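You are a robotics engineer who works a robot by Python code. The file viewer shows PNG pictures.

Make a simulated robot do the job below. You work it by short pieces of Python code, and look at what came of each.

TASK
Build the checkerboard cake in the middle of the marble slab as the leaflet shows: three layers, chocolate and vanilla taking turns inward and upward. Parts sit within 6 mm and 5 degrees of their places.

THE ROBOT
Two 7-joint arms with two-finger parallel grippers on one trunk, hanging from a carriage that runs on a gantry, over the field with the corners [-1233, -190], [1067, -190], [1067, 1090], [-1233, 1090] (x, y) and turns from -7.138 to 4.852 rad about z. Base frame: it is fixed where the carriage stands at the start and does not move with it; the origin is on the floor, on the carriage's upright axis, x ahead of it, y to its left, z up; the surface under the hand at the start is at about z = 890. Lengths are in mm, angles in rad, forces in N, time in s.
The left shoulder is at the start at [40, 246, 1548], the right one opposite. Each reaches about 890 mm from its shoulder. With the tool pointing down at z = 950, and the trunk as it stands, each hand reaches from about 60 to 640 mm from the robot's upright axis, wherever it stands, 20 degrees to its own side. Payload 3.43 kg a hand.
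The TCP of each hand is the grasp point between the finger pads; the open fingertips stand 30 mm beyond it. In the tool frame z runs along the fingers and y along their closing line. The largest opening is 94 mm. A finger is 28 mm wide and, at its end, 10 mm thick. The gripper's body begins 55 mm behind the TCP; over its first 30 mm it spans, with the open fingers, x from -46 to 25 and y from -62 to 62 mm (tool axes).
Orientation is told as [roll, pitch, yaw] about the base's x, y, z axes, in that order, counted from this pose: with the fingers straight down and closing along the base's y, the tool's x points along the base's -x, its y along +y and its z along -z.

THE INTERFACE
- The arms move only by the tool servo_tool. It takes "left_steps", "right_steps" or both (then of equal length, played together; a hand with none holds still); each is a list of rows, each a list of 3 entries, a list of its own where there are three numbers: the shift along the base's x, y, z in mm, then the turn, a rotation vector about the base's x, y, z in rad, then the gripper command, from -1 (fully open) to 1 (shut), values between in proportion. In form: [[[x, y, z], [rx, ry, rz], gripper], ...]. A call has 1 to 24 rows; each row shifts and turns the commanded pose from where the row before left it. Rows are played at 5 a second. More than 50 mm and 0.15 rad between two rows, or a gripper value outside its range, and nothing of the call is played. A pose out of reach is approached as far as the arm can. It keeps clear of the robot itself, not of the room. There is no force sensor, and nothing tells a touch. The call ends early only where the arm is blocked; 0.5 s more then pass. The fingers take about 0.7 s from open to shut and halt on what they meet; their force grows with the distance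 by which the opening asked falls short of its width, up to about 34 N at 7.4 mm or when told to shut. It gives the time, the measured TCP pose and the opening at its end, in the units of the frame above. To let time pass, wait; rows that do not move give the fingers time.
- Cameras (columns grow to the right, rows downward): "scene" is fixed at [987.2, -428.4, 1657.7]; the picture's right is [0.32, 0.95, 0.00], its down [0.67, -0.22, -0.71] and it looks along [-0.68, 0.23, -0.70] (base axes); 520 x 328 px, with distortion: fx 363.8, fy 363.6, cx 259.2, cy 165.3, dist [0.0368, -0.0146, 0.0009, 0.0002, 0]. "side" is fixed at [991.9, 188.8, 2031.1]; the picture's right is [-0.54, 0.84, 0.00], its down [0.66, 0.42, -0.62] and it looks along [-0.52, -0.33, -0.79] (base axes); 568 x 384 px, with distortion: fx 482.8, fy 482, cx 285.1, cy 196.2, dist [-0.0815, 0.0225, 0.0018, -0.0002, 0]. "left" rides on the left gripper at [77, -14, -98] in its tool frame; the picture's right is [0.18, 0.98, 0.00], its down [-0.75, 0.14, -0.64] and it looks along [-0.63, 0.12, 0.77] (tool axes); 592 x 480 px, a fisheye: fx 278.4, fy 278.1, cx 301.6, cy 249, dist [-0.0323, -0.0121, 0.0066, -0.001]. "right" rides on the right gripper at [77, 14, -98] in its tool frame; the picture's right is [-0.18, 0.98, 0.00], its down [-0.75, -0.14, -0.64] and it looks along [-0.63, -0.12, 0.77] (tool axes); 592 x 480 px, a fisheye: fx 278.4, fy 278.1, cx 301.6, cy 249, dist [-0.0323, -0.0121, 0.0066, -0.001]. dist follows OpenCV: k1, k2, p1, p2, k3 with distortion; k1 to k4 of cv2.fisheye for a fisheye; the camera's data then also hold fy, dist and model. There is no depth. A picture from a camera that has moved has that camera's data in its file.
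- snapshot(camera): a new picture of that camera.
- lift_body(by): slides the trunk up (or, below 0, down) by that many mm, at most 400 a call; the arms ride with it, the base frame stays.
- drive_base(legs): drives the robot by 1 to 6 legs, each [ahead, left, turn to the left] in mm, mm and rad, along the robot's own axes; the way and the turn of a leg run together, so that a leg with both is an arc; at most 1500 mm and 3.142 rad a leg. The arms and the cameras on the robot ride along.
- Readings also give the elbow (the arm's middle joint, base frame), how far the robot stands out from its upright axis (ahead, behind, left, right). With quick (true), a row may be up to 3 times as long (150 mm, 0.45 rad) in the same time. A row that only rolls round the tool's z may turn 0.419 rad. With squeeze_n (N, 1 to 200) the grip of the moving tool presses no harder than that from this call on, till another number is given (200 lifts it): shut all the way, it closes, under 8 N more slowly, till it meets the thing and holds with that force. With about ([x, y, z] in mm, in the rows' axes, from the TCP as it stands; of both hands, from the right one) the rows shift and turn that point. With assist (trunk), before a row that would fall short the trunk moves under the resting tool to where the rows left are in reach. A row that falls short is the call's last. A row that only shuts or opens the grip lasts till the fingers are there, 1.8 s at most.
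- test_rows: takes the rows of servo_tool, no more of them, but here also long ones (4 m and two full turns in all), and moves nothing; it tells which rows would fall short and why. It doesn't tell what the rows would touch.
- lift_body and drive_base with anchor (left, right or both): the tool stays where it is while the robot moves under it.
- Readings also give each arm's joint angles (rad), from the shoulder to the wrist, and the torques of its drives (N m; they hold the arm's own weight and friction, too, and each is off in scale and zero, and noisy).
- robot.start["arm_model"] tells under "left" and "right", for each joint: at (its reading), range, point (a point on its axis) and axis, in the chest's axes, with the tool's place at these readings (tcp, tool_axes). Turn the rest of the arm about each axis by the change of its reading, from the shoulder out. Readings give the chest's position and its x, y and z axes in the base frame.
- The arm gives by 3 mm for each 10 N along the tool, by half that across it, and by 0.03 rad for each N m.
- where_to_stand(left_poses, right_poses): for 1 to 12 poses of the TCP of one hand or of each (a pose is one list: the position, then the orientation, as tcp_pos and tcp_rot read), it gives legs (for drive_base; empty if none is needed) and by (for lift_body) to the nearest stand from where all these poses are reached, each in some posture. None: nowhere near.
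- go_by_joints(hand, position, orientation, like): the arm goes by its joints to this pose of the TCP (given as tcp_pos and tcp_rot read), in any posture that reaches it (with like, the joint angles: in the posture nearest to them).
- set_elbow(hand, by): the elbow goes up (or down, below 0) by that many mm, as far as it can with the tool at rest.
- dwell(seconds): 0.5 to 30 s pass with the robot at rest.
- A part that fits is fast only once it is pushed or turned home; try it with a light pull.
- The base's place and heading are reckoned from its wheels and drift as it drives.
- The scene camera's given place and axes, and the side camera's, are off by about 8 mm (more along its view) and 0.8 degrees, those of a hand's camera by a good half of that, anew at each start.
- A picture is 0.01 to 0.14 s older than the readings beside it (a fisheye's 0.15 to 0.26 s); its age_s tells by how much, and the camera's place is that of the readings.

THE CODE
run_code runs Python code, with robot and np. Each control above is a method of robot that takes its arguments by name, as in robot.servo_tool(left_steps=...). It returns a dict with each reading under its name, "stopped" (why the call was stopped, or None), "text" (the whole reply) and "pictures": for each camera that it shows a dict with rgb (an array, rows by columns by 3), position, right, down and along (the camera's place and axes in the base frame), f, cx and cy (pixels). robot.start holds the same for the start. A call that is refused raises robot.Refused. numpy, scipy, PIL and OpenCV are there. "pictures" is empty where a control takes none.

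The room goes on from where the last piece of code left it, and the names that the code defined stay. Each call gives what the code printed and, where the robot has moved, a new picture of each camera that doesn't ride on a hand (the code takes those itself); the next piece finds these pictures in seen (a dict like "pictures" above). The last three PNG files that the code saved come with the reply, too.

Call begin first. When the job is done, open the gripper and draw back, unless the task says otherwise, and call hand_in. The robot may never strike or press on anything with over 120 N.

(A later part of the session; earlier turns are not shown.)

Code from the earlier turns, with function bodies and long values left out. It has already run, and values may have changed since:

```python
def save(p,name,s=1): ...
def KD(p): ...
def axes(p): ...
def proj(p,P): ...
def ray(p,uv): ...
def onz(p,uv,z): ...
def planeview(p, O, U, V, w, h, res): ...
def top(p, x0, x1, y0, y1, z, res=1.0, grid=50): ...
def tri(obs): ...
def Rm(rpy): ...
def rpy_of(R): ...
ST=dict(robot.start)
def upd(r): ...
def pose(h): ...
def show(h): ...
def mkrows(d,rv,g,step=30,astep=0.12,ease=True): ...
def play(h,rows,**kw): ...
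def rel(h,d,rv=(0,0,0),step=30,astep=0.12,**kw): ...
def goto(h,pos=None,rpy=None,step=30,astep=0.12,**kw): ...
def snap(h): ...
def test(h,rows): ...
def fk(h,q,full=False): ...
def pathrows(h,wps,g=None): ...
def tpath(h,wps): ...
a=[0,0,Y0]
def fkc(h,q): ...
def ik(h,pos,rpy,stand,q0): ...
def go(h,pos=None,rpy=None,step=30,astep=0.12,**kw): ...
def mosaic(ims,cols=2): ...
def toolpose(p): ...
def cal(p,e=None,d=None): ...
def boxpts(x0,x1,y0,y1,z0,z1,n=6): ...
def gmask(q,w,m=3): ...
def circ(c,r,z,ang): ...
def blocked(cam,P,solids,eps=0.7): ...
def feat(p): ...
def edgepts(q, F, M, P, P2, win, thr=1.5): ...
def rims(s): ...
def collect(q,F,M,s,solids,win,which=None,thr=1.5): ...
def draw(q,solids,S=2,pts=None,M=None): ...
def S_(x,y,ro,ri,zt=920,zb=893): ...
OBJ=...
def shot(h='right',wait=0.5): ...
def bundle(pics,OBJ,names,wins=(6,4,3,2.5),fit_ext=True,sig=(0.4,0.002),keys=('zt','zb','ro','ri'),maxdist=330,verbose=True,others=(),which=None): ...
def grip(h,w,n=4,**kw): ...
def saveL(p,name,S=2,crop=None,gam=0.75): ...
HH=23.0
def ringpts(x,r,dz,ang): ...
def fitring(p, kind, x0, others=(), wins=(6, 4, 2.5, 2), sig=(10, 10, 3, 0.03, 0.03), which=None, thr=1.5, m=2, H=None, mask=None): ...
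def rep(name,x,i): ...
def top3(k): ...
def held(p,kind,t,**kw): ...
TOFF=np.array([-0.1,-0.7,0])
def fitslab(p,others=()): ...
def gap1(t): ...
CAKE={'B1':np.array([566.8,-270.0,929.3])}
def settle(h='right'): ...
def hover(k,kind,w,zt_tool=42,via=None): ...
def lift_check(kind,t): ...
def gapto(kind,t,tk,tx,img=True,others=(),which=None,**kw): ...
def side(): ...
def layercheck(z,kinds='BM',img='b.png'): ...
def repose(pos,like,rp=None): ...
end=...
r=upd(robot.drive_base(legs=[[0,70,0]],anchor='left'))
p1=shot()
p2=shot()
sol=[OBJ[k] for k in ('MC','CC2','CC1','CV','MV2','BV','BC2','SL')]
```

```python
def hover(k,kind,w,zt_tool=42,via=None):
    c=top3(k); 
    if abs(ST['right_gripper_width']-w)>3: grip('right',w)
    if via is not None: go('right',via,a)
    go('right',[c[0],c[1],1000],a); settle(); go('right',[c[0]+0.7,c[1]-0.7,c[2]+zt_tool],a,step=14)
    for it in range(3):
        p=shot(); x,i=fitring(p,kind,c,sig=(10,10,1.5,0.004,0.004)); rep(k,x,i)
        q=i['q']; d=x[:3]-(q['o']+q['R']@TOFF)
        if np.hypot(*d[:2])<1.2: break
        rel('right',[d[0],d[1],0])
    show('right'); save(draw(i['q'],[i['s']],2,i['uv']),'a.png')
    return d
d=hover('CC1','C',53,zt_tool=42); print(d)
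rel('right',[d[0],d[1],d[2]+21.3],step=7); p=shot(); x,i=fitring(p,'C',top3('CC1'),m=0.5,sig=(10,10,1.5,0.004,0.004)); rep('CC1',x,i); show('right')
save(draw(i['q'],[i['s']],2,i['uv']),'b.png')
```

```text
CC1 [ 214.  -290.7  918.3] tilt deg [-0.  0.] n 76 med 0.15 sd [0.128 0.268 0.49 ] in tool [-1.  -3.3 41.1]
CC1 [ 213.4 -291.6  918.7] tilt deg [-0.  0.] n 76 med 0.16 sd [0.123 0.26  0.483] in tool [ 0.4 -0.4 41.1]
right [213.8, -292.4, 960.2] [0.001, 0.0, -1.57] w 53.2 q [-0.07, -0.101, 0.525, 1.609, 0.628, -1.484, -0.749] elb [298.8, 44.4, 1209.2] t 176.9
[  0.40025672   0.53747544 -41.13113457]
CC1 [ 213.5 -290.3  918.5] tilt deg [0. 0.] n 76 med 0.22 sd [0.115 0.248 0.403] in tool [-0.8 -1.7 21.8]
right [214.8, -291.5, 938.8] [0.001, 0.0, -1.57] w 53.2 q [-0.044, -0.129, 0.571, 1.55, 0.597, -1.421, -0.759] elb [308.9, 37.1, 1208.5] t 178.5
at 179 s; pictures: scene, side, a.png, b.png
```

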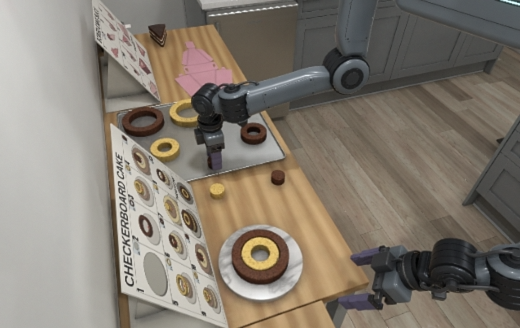

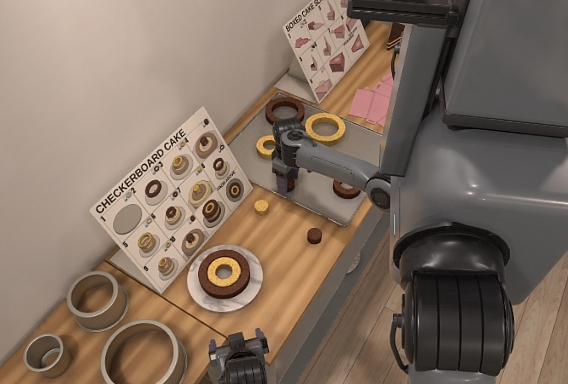

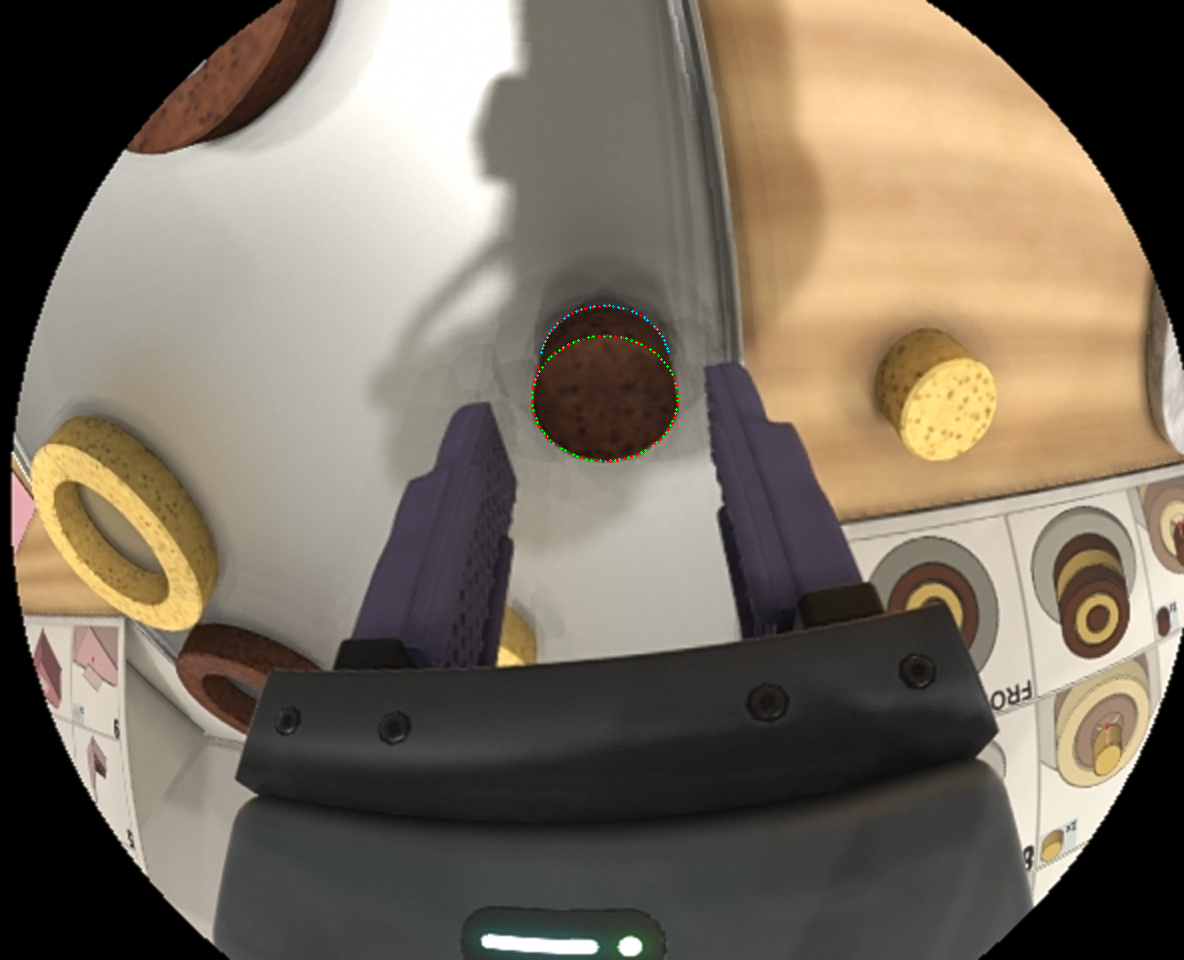

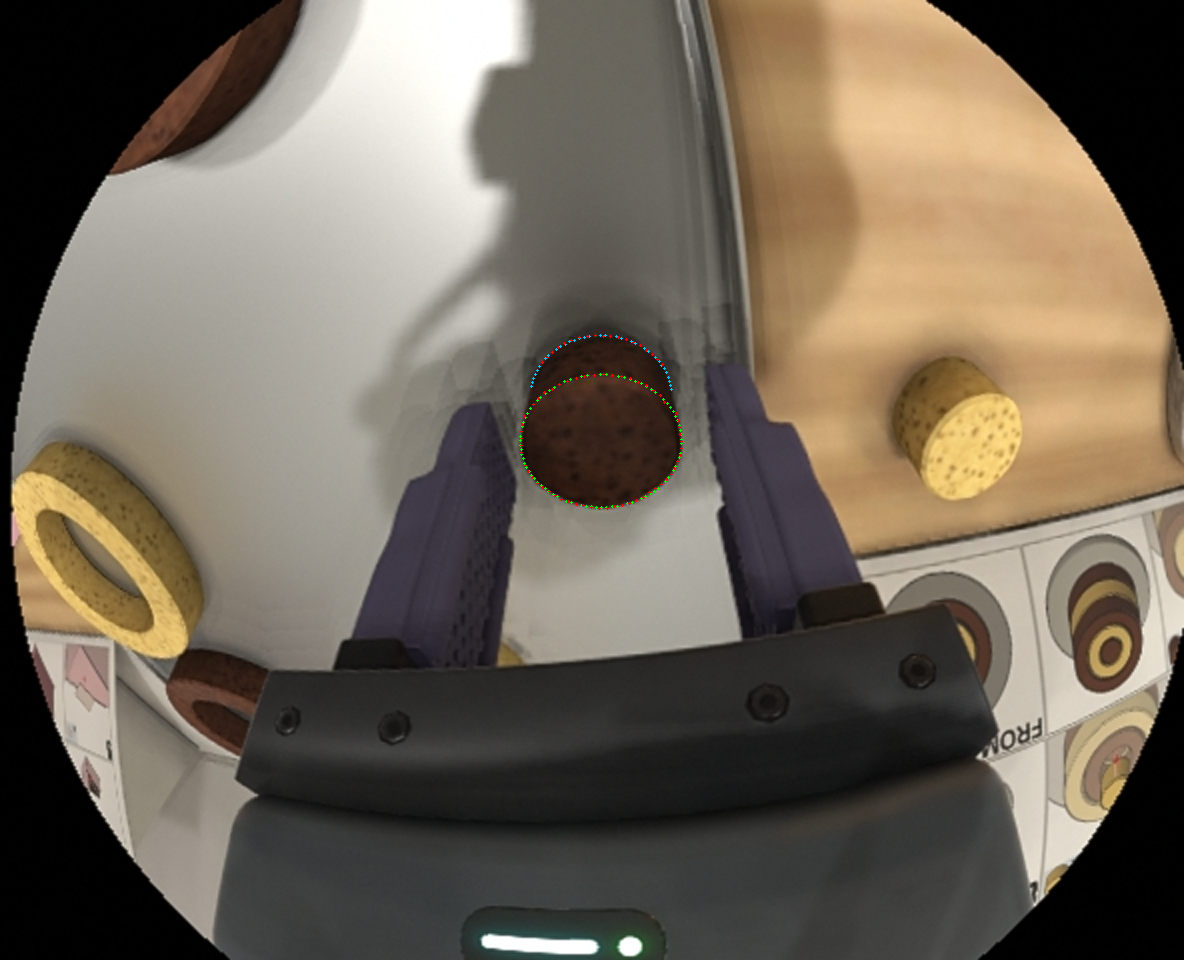

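```python
rel('right',[-0.8,-0.5,-1.0])
print(grip('right',44,3)); print(grip('right',0,6,squeeze_n=7))
p=shot(); x,i=fitring(p,'C',top3('CC1'),m=0.5,sig=(10,10,1.5,0.02,0.02)); rep('CC1',x,i); show('right')
t=i['q']['R'].T@(x[:3]-i['q']['o'])
rel('right',[0,0,15],step=6); p=shot(); x,i=held(p,'C',t,m=0.5); rep('held',x,i)
save(draw(i['q'],[i['s']],2,i['uv']),'a.png')
```

```text
44.3
40.1
CC1 [ 213.4 -291.2  918.7] tilt deg [-0.   0.1] n 57 med 0.13 sd [0.181 0.283 0.468] in tool [-0.8 -0.7 20.9]
right [214.1, -291.2, 940.0] [0.001, 0.0, -1.57] w 40.1 q [-0.04, -0.129, 0.576, 1.546, 0.593, -1.417, -0.759] elb [308.4, 39.2, 1210.9] t 182.7
held [ 212.8 -290.7  933. ] tilt deg [-0.  0.] n 58 med 0.14 sd [0.187 0.291 0.487] in tool [-0.8 -0.7 21. ]
at 184 s; pictures: scene, side, a.png
```

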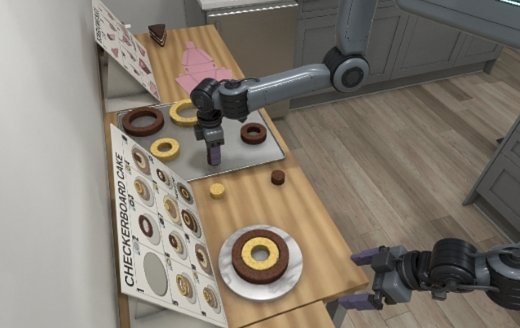

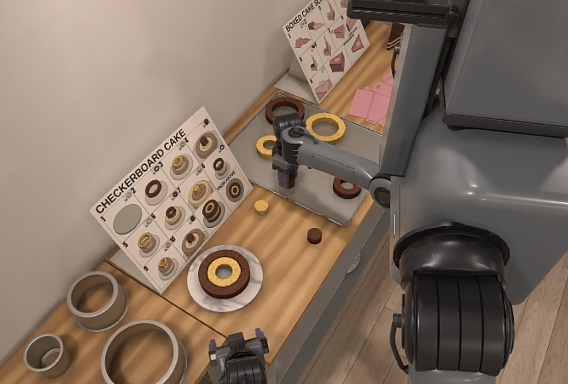

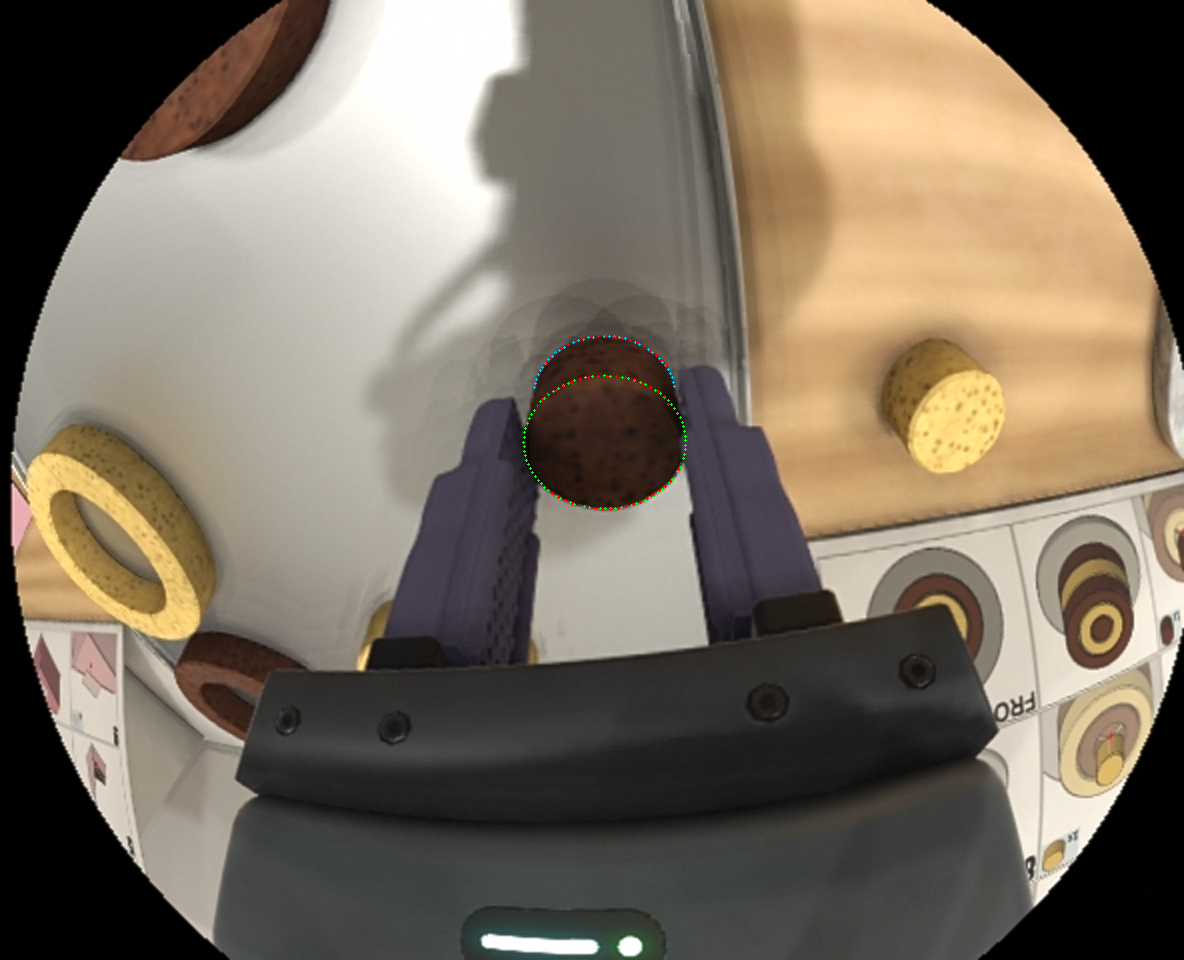

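```python
go('right',[215,-288,1000],a,step=15); go('right',[567.5,-270,1005],a,step=25); settle(); go('right',[567.5,-269.5,983],a,step=10)
TOPS=[('ro','zt'),('ri','zt')]
g=gapto('C',t,'M',CAKE['B1'],which=TOPS); side()
print(tpath('right',[[567,-270,955]+a]))
```

```text
held [ 568.8 -269.9  959.9] tilt deg [-0.2  0.4] n 49 med 0.18 sd [0.237 0.308 0.486] in tool [-0.8 -0.8 21.2]
target [ 566.6 -268.   929.3] tilt deg [0. 0.] n 78 med 0.17 sd [0.122 0.152 0.542] in tool [ 1.  -3.  51.9]
  gap [ 2.2 -2.   7.6] tcp [567.8, -272.1, 981.6] [-0.003, 0.0, -1.572]
every row is in reach
at 192 s; pictures: scene, side, a.png, l.png
```

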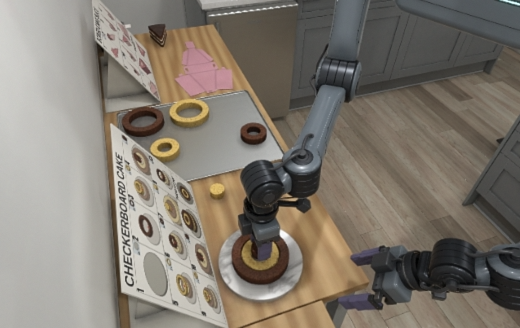

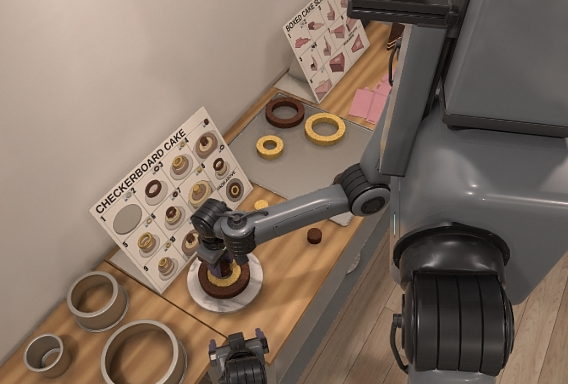

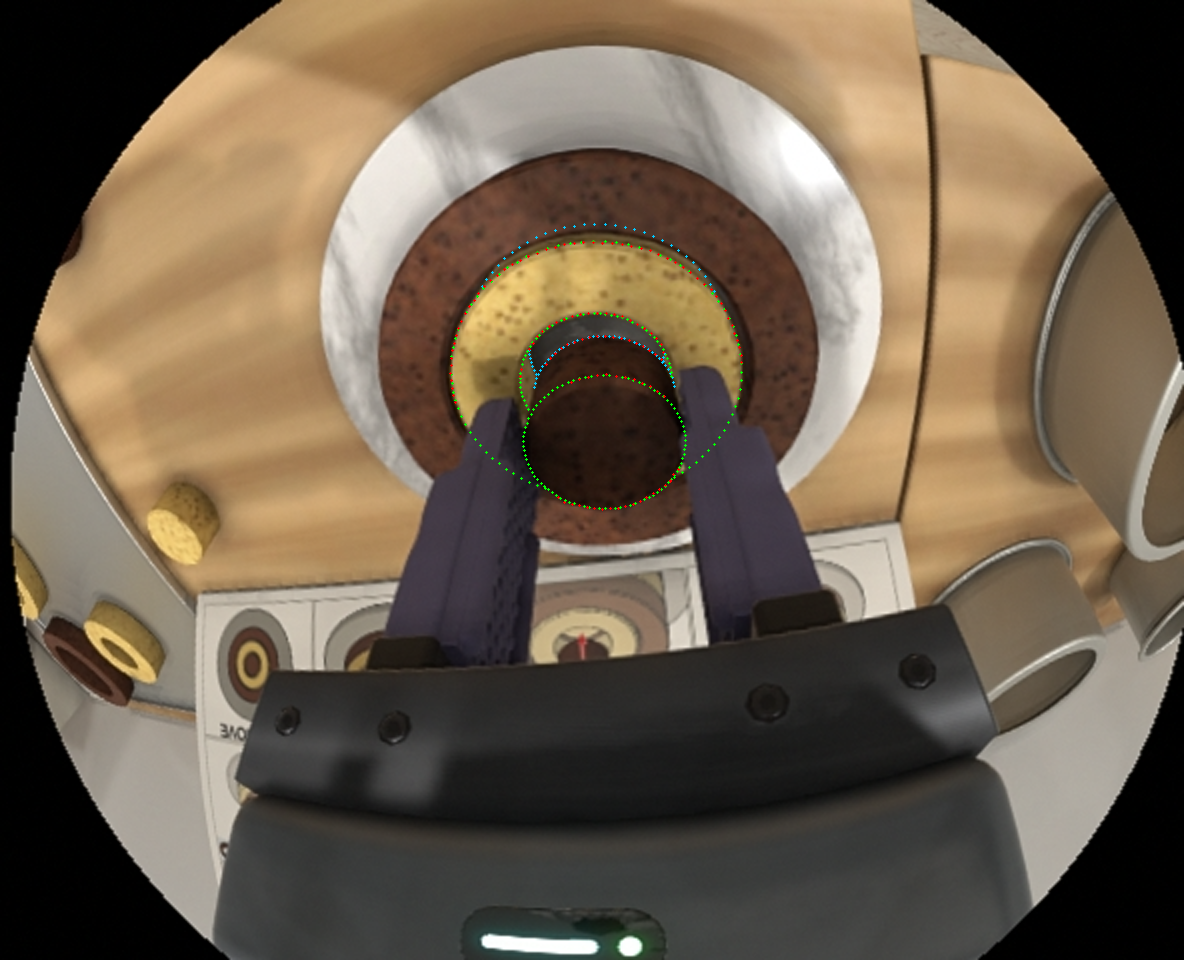

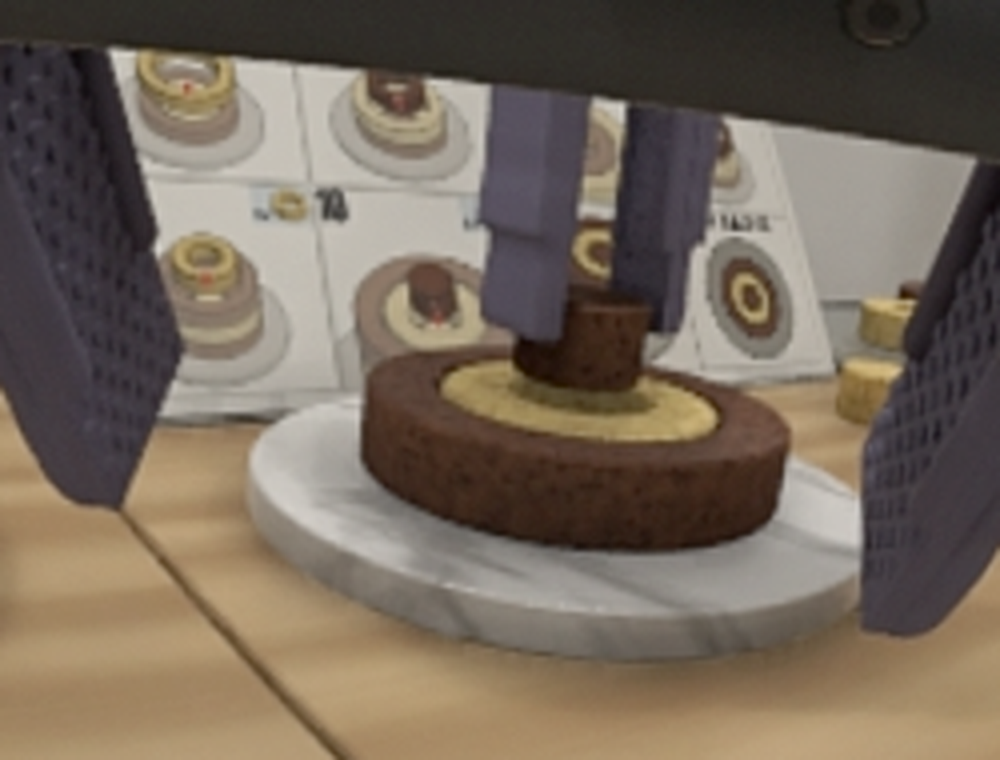

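```python
def centre(kind,t,tk,tx,g,zgoal=4,tol=0.9,**kw):
    for it in range(4):
        if np.hypot(*g[:2])<tol and abs(g[2]-zgoal)<2: break
        f=1.0 if it==0 else 0.8
        rel('right',[-g[0]*f,-g[1]*f,(zgoal-g[2]) if abs(g[2]-zgoal)>1 else 0]); g=gapto(kind,t,tk,tx,**kw)
    assert np.hypot(*g[:2])<1.3
    return g
g=centre('C',t,'M',CAKE['B1'],g,which=TOPS)
rel('right',[-g[0]*.6,-g[1]*.6,-g[2]-6],step=4); g=gapto('C',t,'M',CAKE['B1'],which=[('ro','zt')])
rel('right',[-g[0]*.5,-g[1]*.5,-g[2]-11.3],step=4); g=gapto('C',t,'M',CAKE['B1'],which=[('ro','zt')]); side()
```

```text
held [ 567.2 -270.3  956.3] tilt deg [-0.1  0.3] n 46 med 0.22 sd [0.217 0.331 0.585] in tool [-0.9 -0.7 21.2]
target [ 566.6 -269.8  929.6] tilt deg [0. 0.] n 86 med 0.22 sd [0.116 0.148 0.421] in tool [-0.5 -1.3 47.9]
  gap [ 0.6 -0.5  3.7] tcp [567.2, -269.5, 977.8] [-0.003, 0.0, -1.572]
held [ 565.4 -269.1  945.8] tilt deg [-0.5  0.2] n 47 med 0.14 sd [0.23  0.359 0.554] in tool [-1.2 -0.7 21.5]
target [ 566.2 -269.6  929.6] tilt deg [0. 0.] n 67 med 0.15 sd [0.127 0.146 0.323] in tool [-1.7  0.1 37.7]
  gap [-0.8  0.5 -6.8] tcp [566.2, -268.6, 969.0] [-0.003, 0.0, -1.572]
held [ 565.6 -270.3  941.8] tilt deg [-0.2  0.3] n 38 med 0.16 sd [0.243 0.444 0.665] in tool [-0.9 -0.7 21.2]
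target [ 565.5 -270.1  930.4] tilt deg [0. 0.] n 66 med 0.17 sd [0.128 0.144 0.314] in tool [-0.8 -0.8 32.6]
  gap [  0.   -0.2 -11.6] tcp [565.9, -270.5, 962.8] [-0.003, 0.0, -1.572]
at 196 s; pictures: scene, side, a.png, l.png
```

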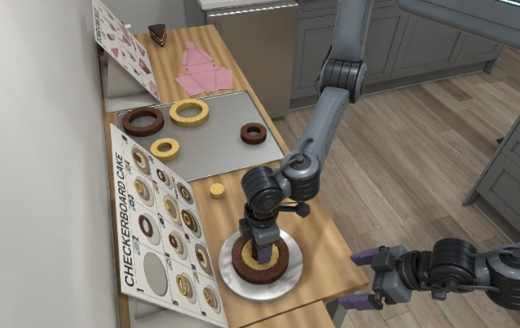

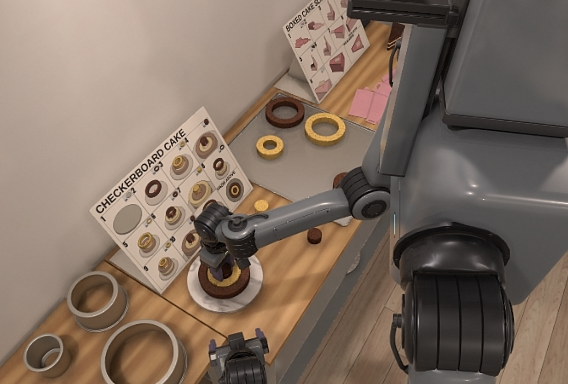

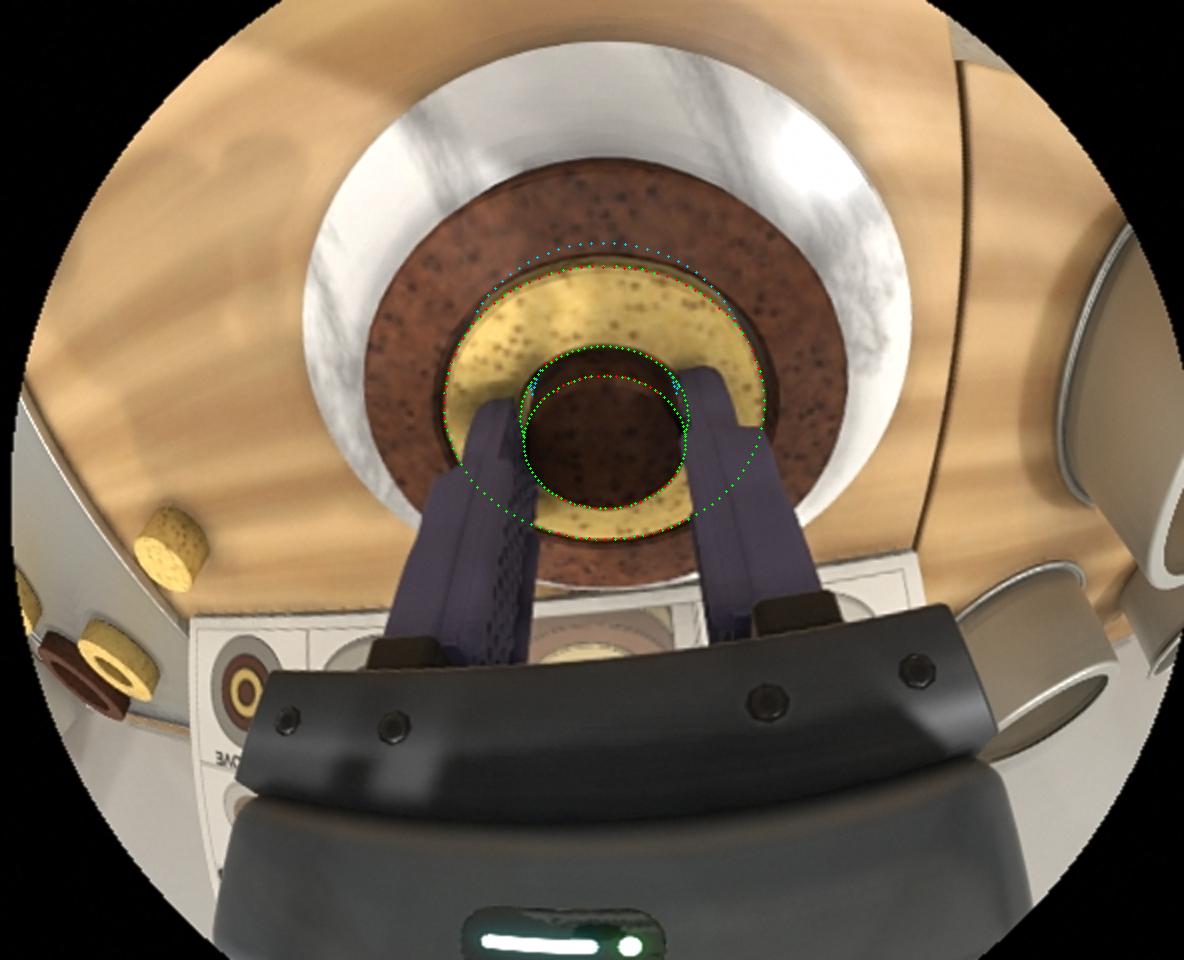

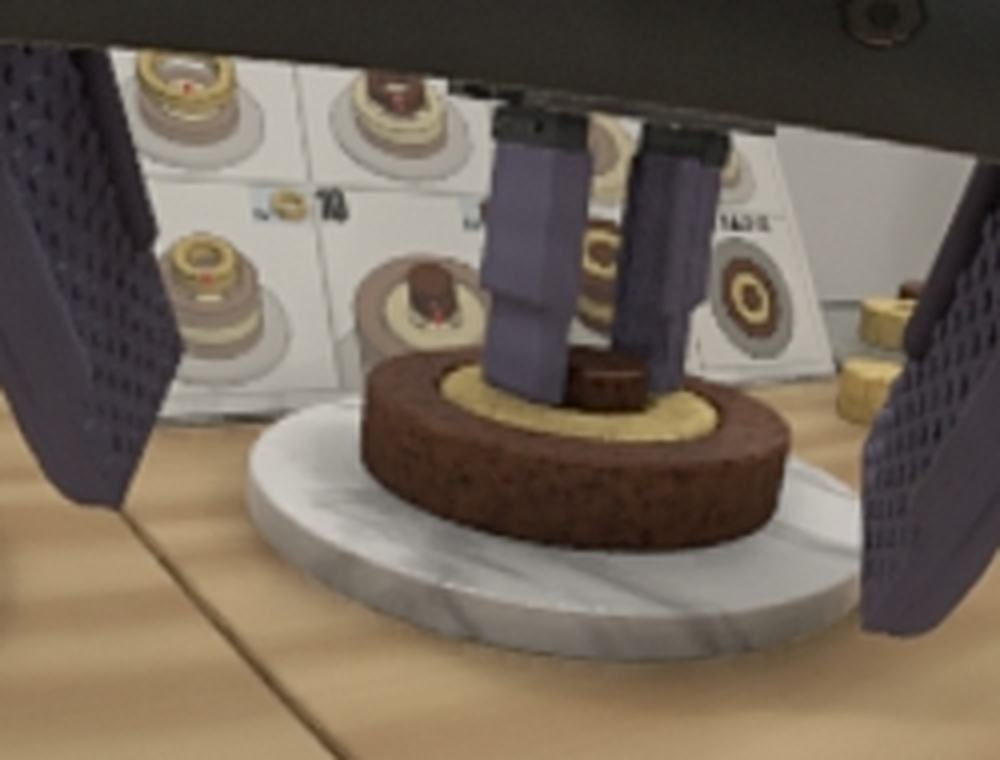

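```python
rel('right',[0,0,-0.8]); print(grip('right',47,5)); 
rel('right',[0,0,30],step=10); print(grip('right',52,2,squeeze_n=200)); go('right',[567,-295,1000],a)
o=layercheck(929.4,'BMC'); side()
```

```text
47.0
51.9
B [ 566.5 -269.8  929.2] tilt deg [0.4 0.3] n 195 med 0.17 sd [0.169 0.127 0.224] in tool [23.8 -1.9 69.4]
M [ 566.1 -269.7  929.9] tilt deg [0.  0.4] n 146 med 0.15 sd [0.116 0.117 0.349] in tool [23.9 -2.4 68.7]
C [ 565.3 -267.4  932.4] tilt deg [-0.7  0.3] n 49 med 0.29 sd [0.231 0.316 0.897] in tool [26.2 -3.1 66.2]
{'B': [-0.6, -0.7, 25.7], 'M': [-1.1, -0.6, 26.3], 'C': [-1.8, 1.7, 28.9]}
at 201 s; pictures: scene, side, b.png, l.png
```

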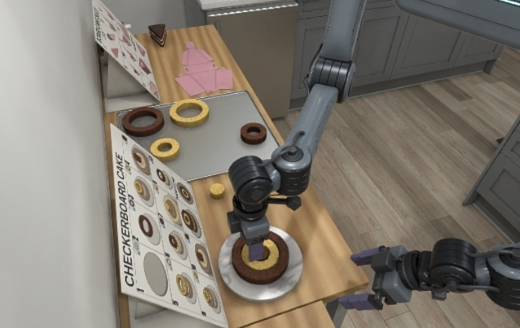

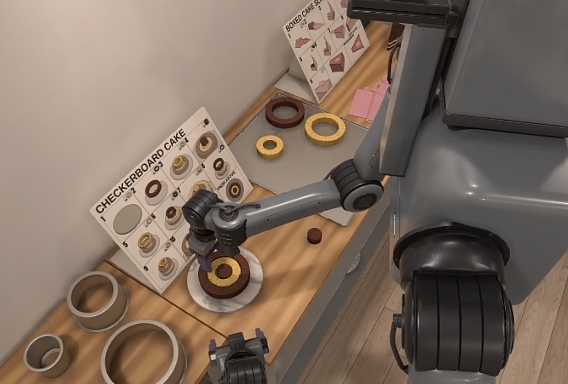

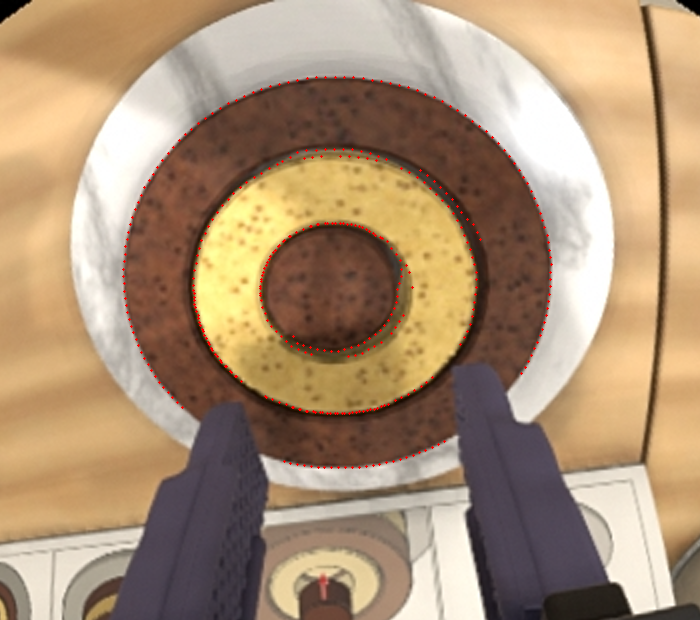

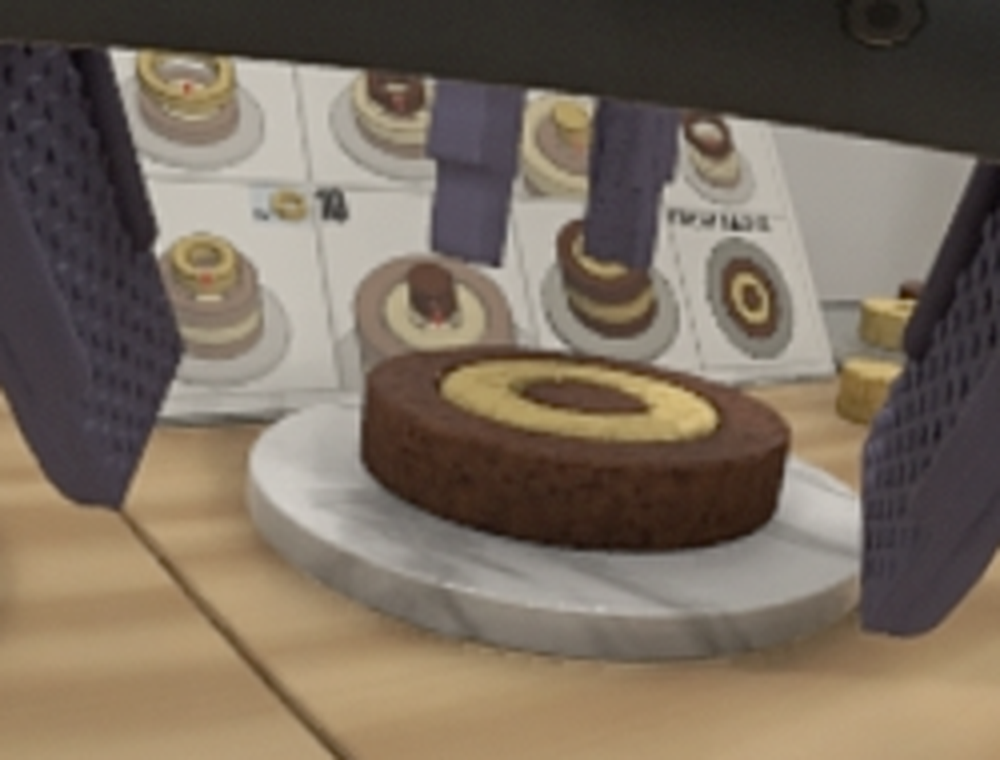

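```python
c=top3('BV')
print(tpath('right',[[400,-290,1005]+a,[c[0],c[1],1000]+a,[c[0],c[1],928]+a,[c[0],c[1],1010]+a,[567,-270,1015]+a,[567,-270,962]+a]))
def pick_ring(k,via):
    kind=k[0]; w0,w1,w2={'B':(52,62,69.5),'M':(2,12,19)}[kind]
    d=hover(k,kind,w0,via=via)
    rel('right',[d[0],d[1],d[2]+12.3],step=9); p=shot(); x,i=fitring(p,kind,top3(k)); rep(k,x,i)
    t=i['q']['R'].T@(x[:3]-i['q']['o']); assert np.hypot(*t[:2])<3 and 9.5<t[2]<14.5
    print(grip('right',w1),grip('right',w2,5))
    p=shot(); x,i=fitring(p,kind,top3(k)); rep(k,x,i); t=i['q']['R'].T@(x[:3]-i['q']['o'])
    t=lift_check(kind,t); show('right')
    return t
t=pick_ring('BV',[400,-290,1005]); save(snap('right'),'a.png',1.5)
```

```text
every row is in reach
BV [ -53.7 -311.1  918.4] tilt deg [0.  0.1] n 226 med 0.22 sd [0.087 0.071 0.162] in tool [ 1.5 -2.2 40.5]
BV [ -52.2 -311.2  918.5] tilt deg [-0.   0.1] n 221 med 0.19 sd [0.087 0.07  0.165] in tool [-0.3 -0.6 40.4]
right [-53.3, -311.5, 959.2] [0.001, 0.0, -1.572] w 51.9 q [0.182, 0.269, 1.145, 1.098, 0.353, -1.408, -1.096] elb [200.3, -73.6, 1238.2] t 209.4
BV [ -52.1 -311.5  919.3] tilt deg [0.1 0.1] n 194 med 0.18 sd [0.092 0.062 0.135] in tool [-1.7  0.8 12.7]
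61.7 67.8
BV [ -53.6 -311.   919.3] tilt deg [0.1 0.1] n 206 med 0.21 sd [0.096 0.064 0.146] in tool [-1.2 -0.6 12.7]
held [ -53.2 -311.8  933.4] tilt deg [-0.   0.3] n 204 med 0.21 sd [0.097 0.065 0.146] in tool [-1.2 -0.6 12.7]
right [-52.8, -310.9, 947.1] [0.002, 0.003, -1.572] w 67.8 q [0.19, 0.278, 1.159, 1.047, 0.332, -1.367, -1.087] elb [199.0, -76.8, 1238.5] t 216.4
at 216 s; pictures: scene, side, a.png
```

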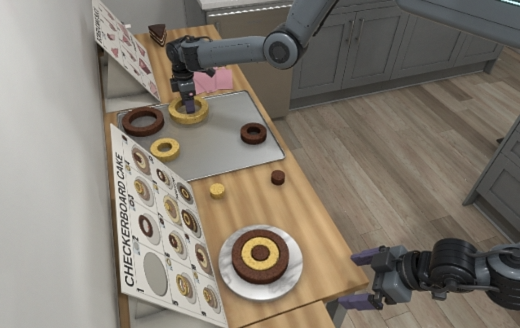

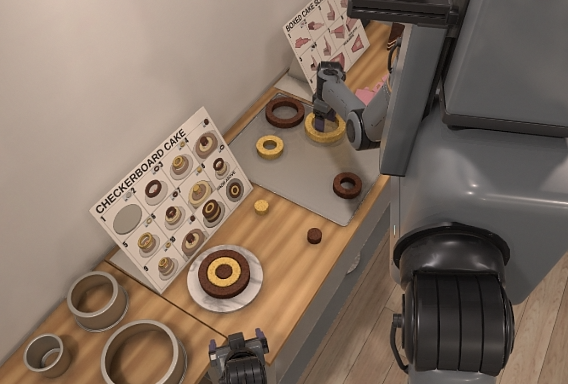

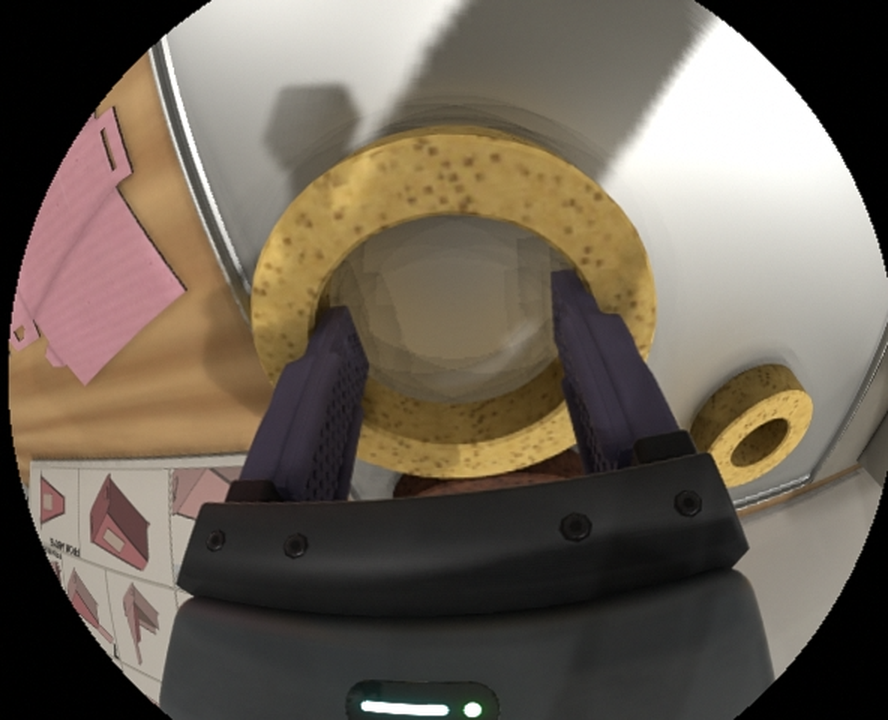

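```python
def gapslab(t,ztop,img=True):
    # ztop: height of the layer below over the slab's rim line
    p=shot(); x,i=held(p,'B',t,sig=(2,2,1,0.02,0.02),wins=(3,2))
    below=S_(CAKE['B1'][0],CAKE['B1'][1],68.5,0,903.6+ztop,904)
    xs,js=fitslab(p,[i['s'],below]); g=x[:3]-xs[:3]-[-0.3,-0.3,ztop+HH]
    rep('held',x,i); print('  gap',g.round(1),'slab',xs[:3].round(1),js['n'],js['med'],'tcp',ST['right_tcp_pos'],ST['right_tcp_rot'])
    if img: save(draw(i['q'],[i['s'],js['s']],1.5,np.vstack([i['uv'],js['uv']])),'a.png')
    return g
go('right',[-50,-305,1000],a,step=15); go('right',[250,-270,1010],a,step=25); go('right',[567.3,-269,1005],a,step=25); settle(); go('right',[567.3,-268.5,978],a,step=10)
g=gapslab(t,25.6)
rel('right',[-g[0],-g[1],5-g[2]],step=5); g=gapslab(t,25.6); side()
```

```text
held [ 566.8 -267.1  963. ] tilt deg [0.4 0.1] n 198 med 0.23 sd [0.103 0.068 0.153] in tool [-1.3 -0.6 12.8]
  gap [ 1.7  3.2 11.8] slab [ 565.5 -269.9  902.7] 128 0.08 tcp [568.7, -265.7, 977.8] [0.001, 0.005, -1.574]
held [ 566.  -267.9  958.1] tilt deg [0.4 0.1] n 198 med 0.22 sd [0.101 0.069 0.153] in tool [-1.3 -0.6 12.8]
  gap [0.1 0.1 5.8] slab [ 566.2 -267.7  903.8] 136 0.07 tcp [567.0, -269.2, 970.7] [0.001, 0.005, -1.574]
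at 228 s; pictures: scene, side, a.png, l.png
```

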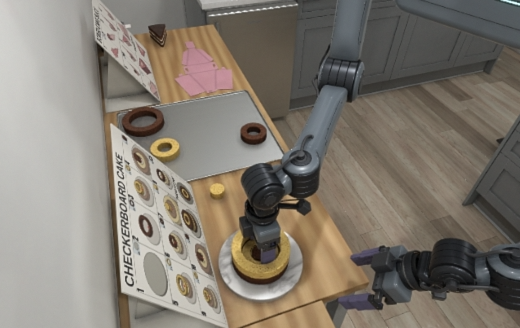

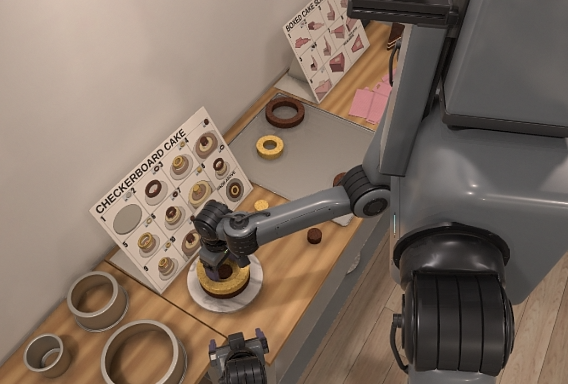

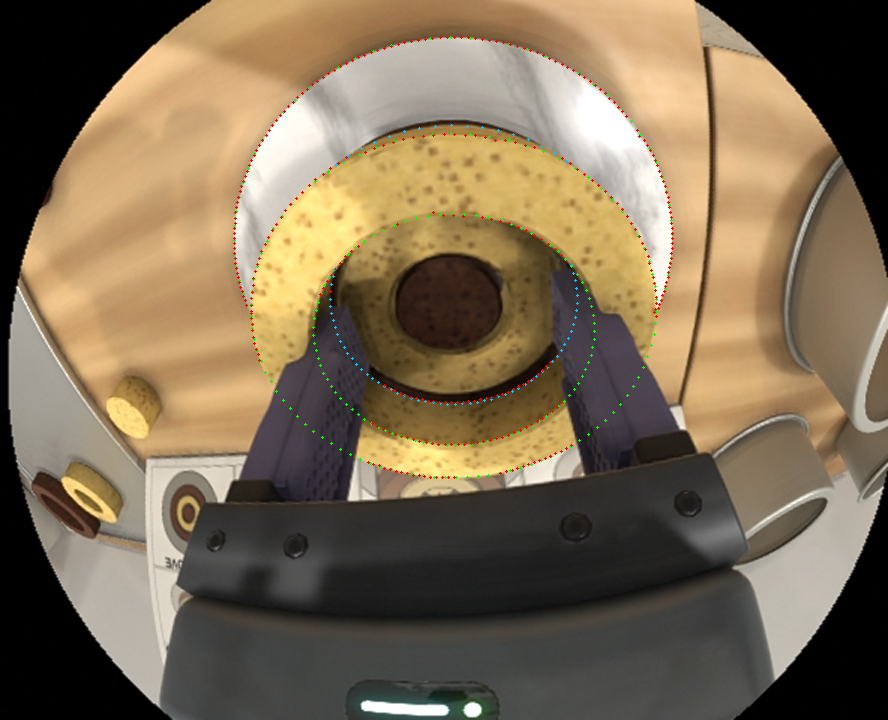

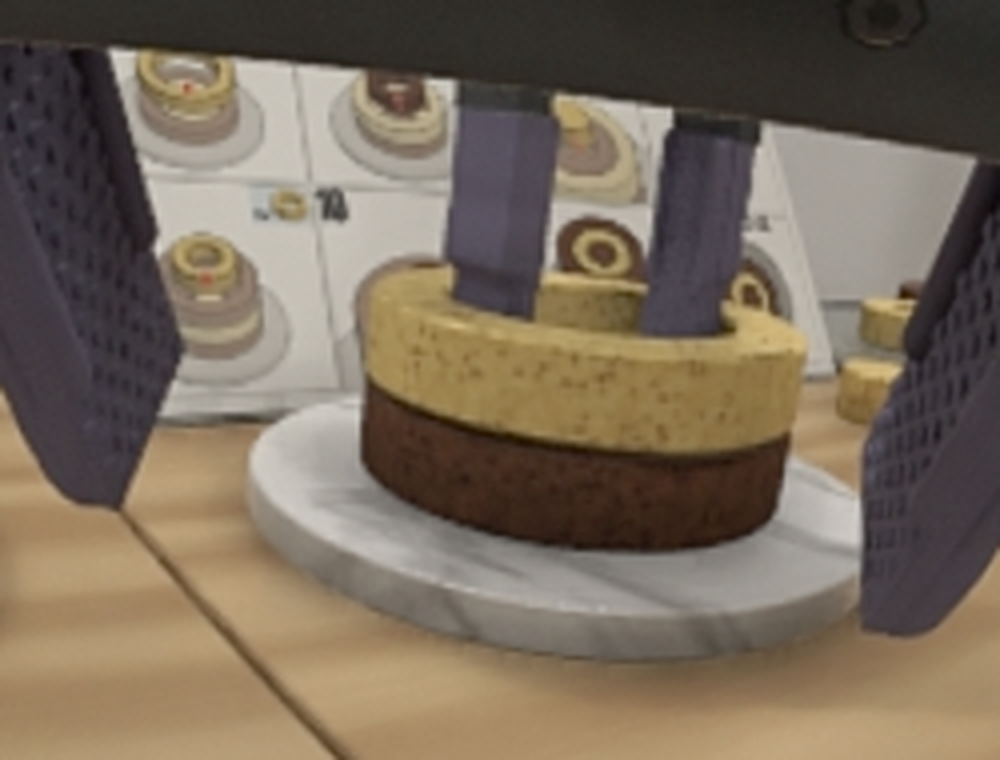

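```python
rel('right',[0,0,-3.5],step=4); g=gapslab(t,25.6)
rel('right',[-g[0]*.6,-g[1]*.6,-2.2],step=4); g=gapslab(t,25.6); side()
```

```text
held [ 567.  -270.9  955.2] tilt deg [0.2 0.1] n 196 med 0.21 sd [0.1   0.068 0.153] in tool [-1.2 -0.6 12.7]
  gap [ 1.1 -0.9  3.1] slab [ 566.2 -269.8  903.5] 138 0.07 tcp [568.4, -269.3, 968.5] [0.003, 0.004, -1.574]
held [ 567.  -270.9  955.2] tilt deg [0.1 0.1] n 195 med 0.2 sd [0.1   0.068 0.152] in tool [-1.3 -0.6 12.7]
  gap [ 1.  -0.8  3.1] slab [ 566.3 -269.8  903.5] 138 0.08 tcp [568.3, -269.3, 968.5] [0.003, 0.004, -1.574]
at 230 s; pictures: scene, side, a.png, l.png
```

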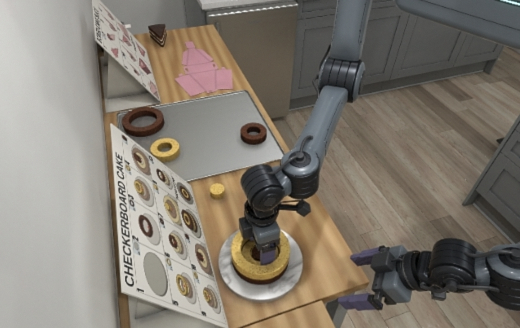

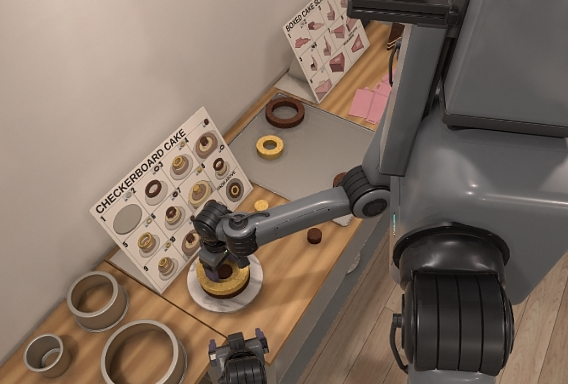

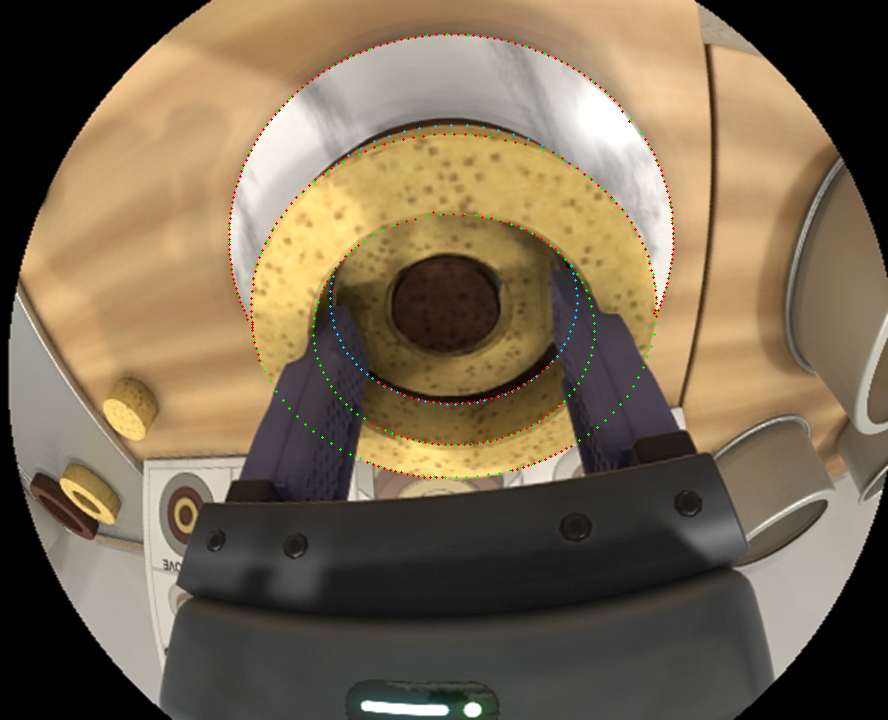

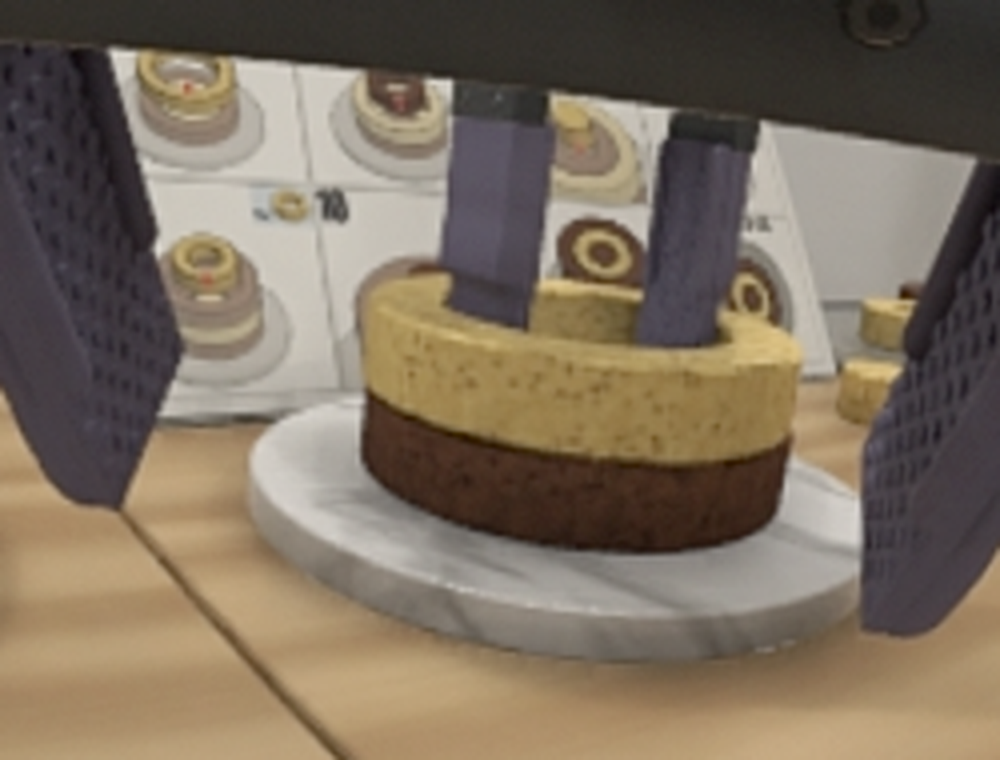

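```python
rel('right',[0,0,4.8],step=4); g=gapslab(t,28.7)
rel('right',[-g[0],-g[1],0],step=4); g=gapslab(t,28.7)
rel('right',[-g[0]*.5,-g[1]*.5,-g[2]-0.8],step=4); g=gapslab(t,28.7)
```

```text
held [ 566.3 -269.5  956.3] tilt deg [0.2 0.2] n 198 med 0.21 sd [0.1   0.068 0.15 ] in tool [-1.3 -0.6 12.7]
  gap [-0.4  0.2  1.9] slab [ 567.  -269.4  902.8] 139 0.08 tcp [566.7, -267.3, 970.6] [0.001, 0.005, -1.574]
held [ 566.4 -269.5  956.4] tilt deg [0.2 0.2] n 196 med 0.19 sd [0.1   0.068 0.152] in tool [-1.3 -0.6 12.7]
  gap [-0.3  0.1  1.9] slab [ 567.  -269.3  902.7] 136 0.07 tcp [566.8, -267.3, 970.6] [0.001, 0.005, -1.574]
held [ 568.7 -269.8  954.1] tilt deg [0.1 0.1] n 193 med 0.19 sd [0.1   0.068 0.153] in tool [-1.2 -0.6 12.7]
  gap [ 0.9 -0.4 -0. ] slab [ 568.1 -269.1  902.4] 138 0.08 tcp [567.7, -270.0, 968.3] [0.003, 0.005, -1.574]
at 233 s; pictures: scene, side, a.png
```

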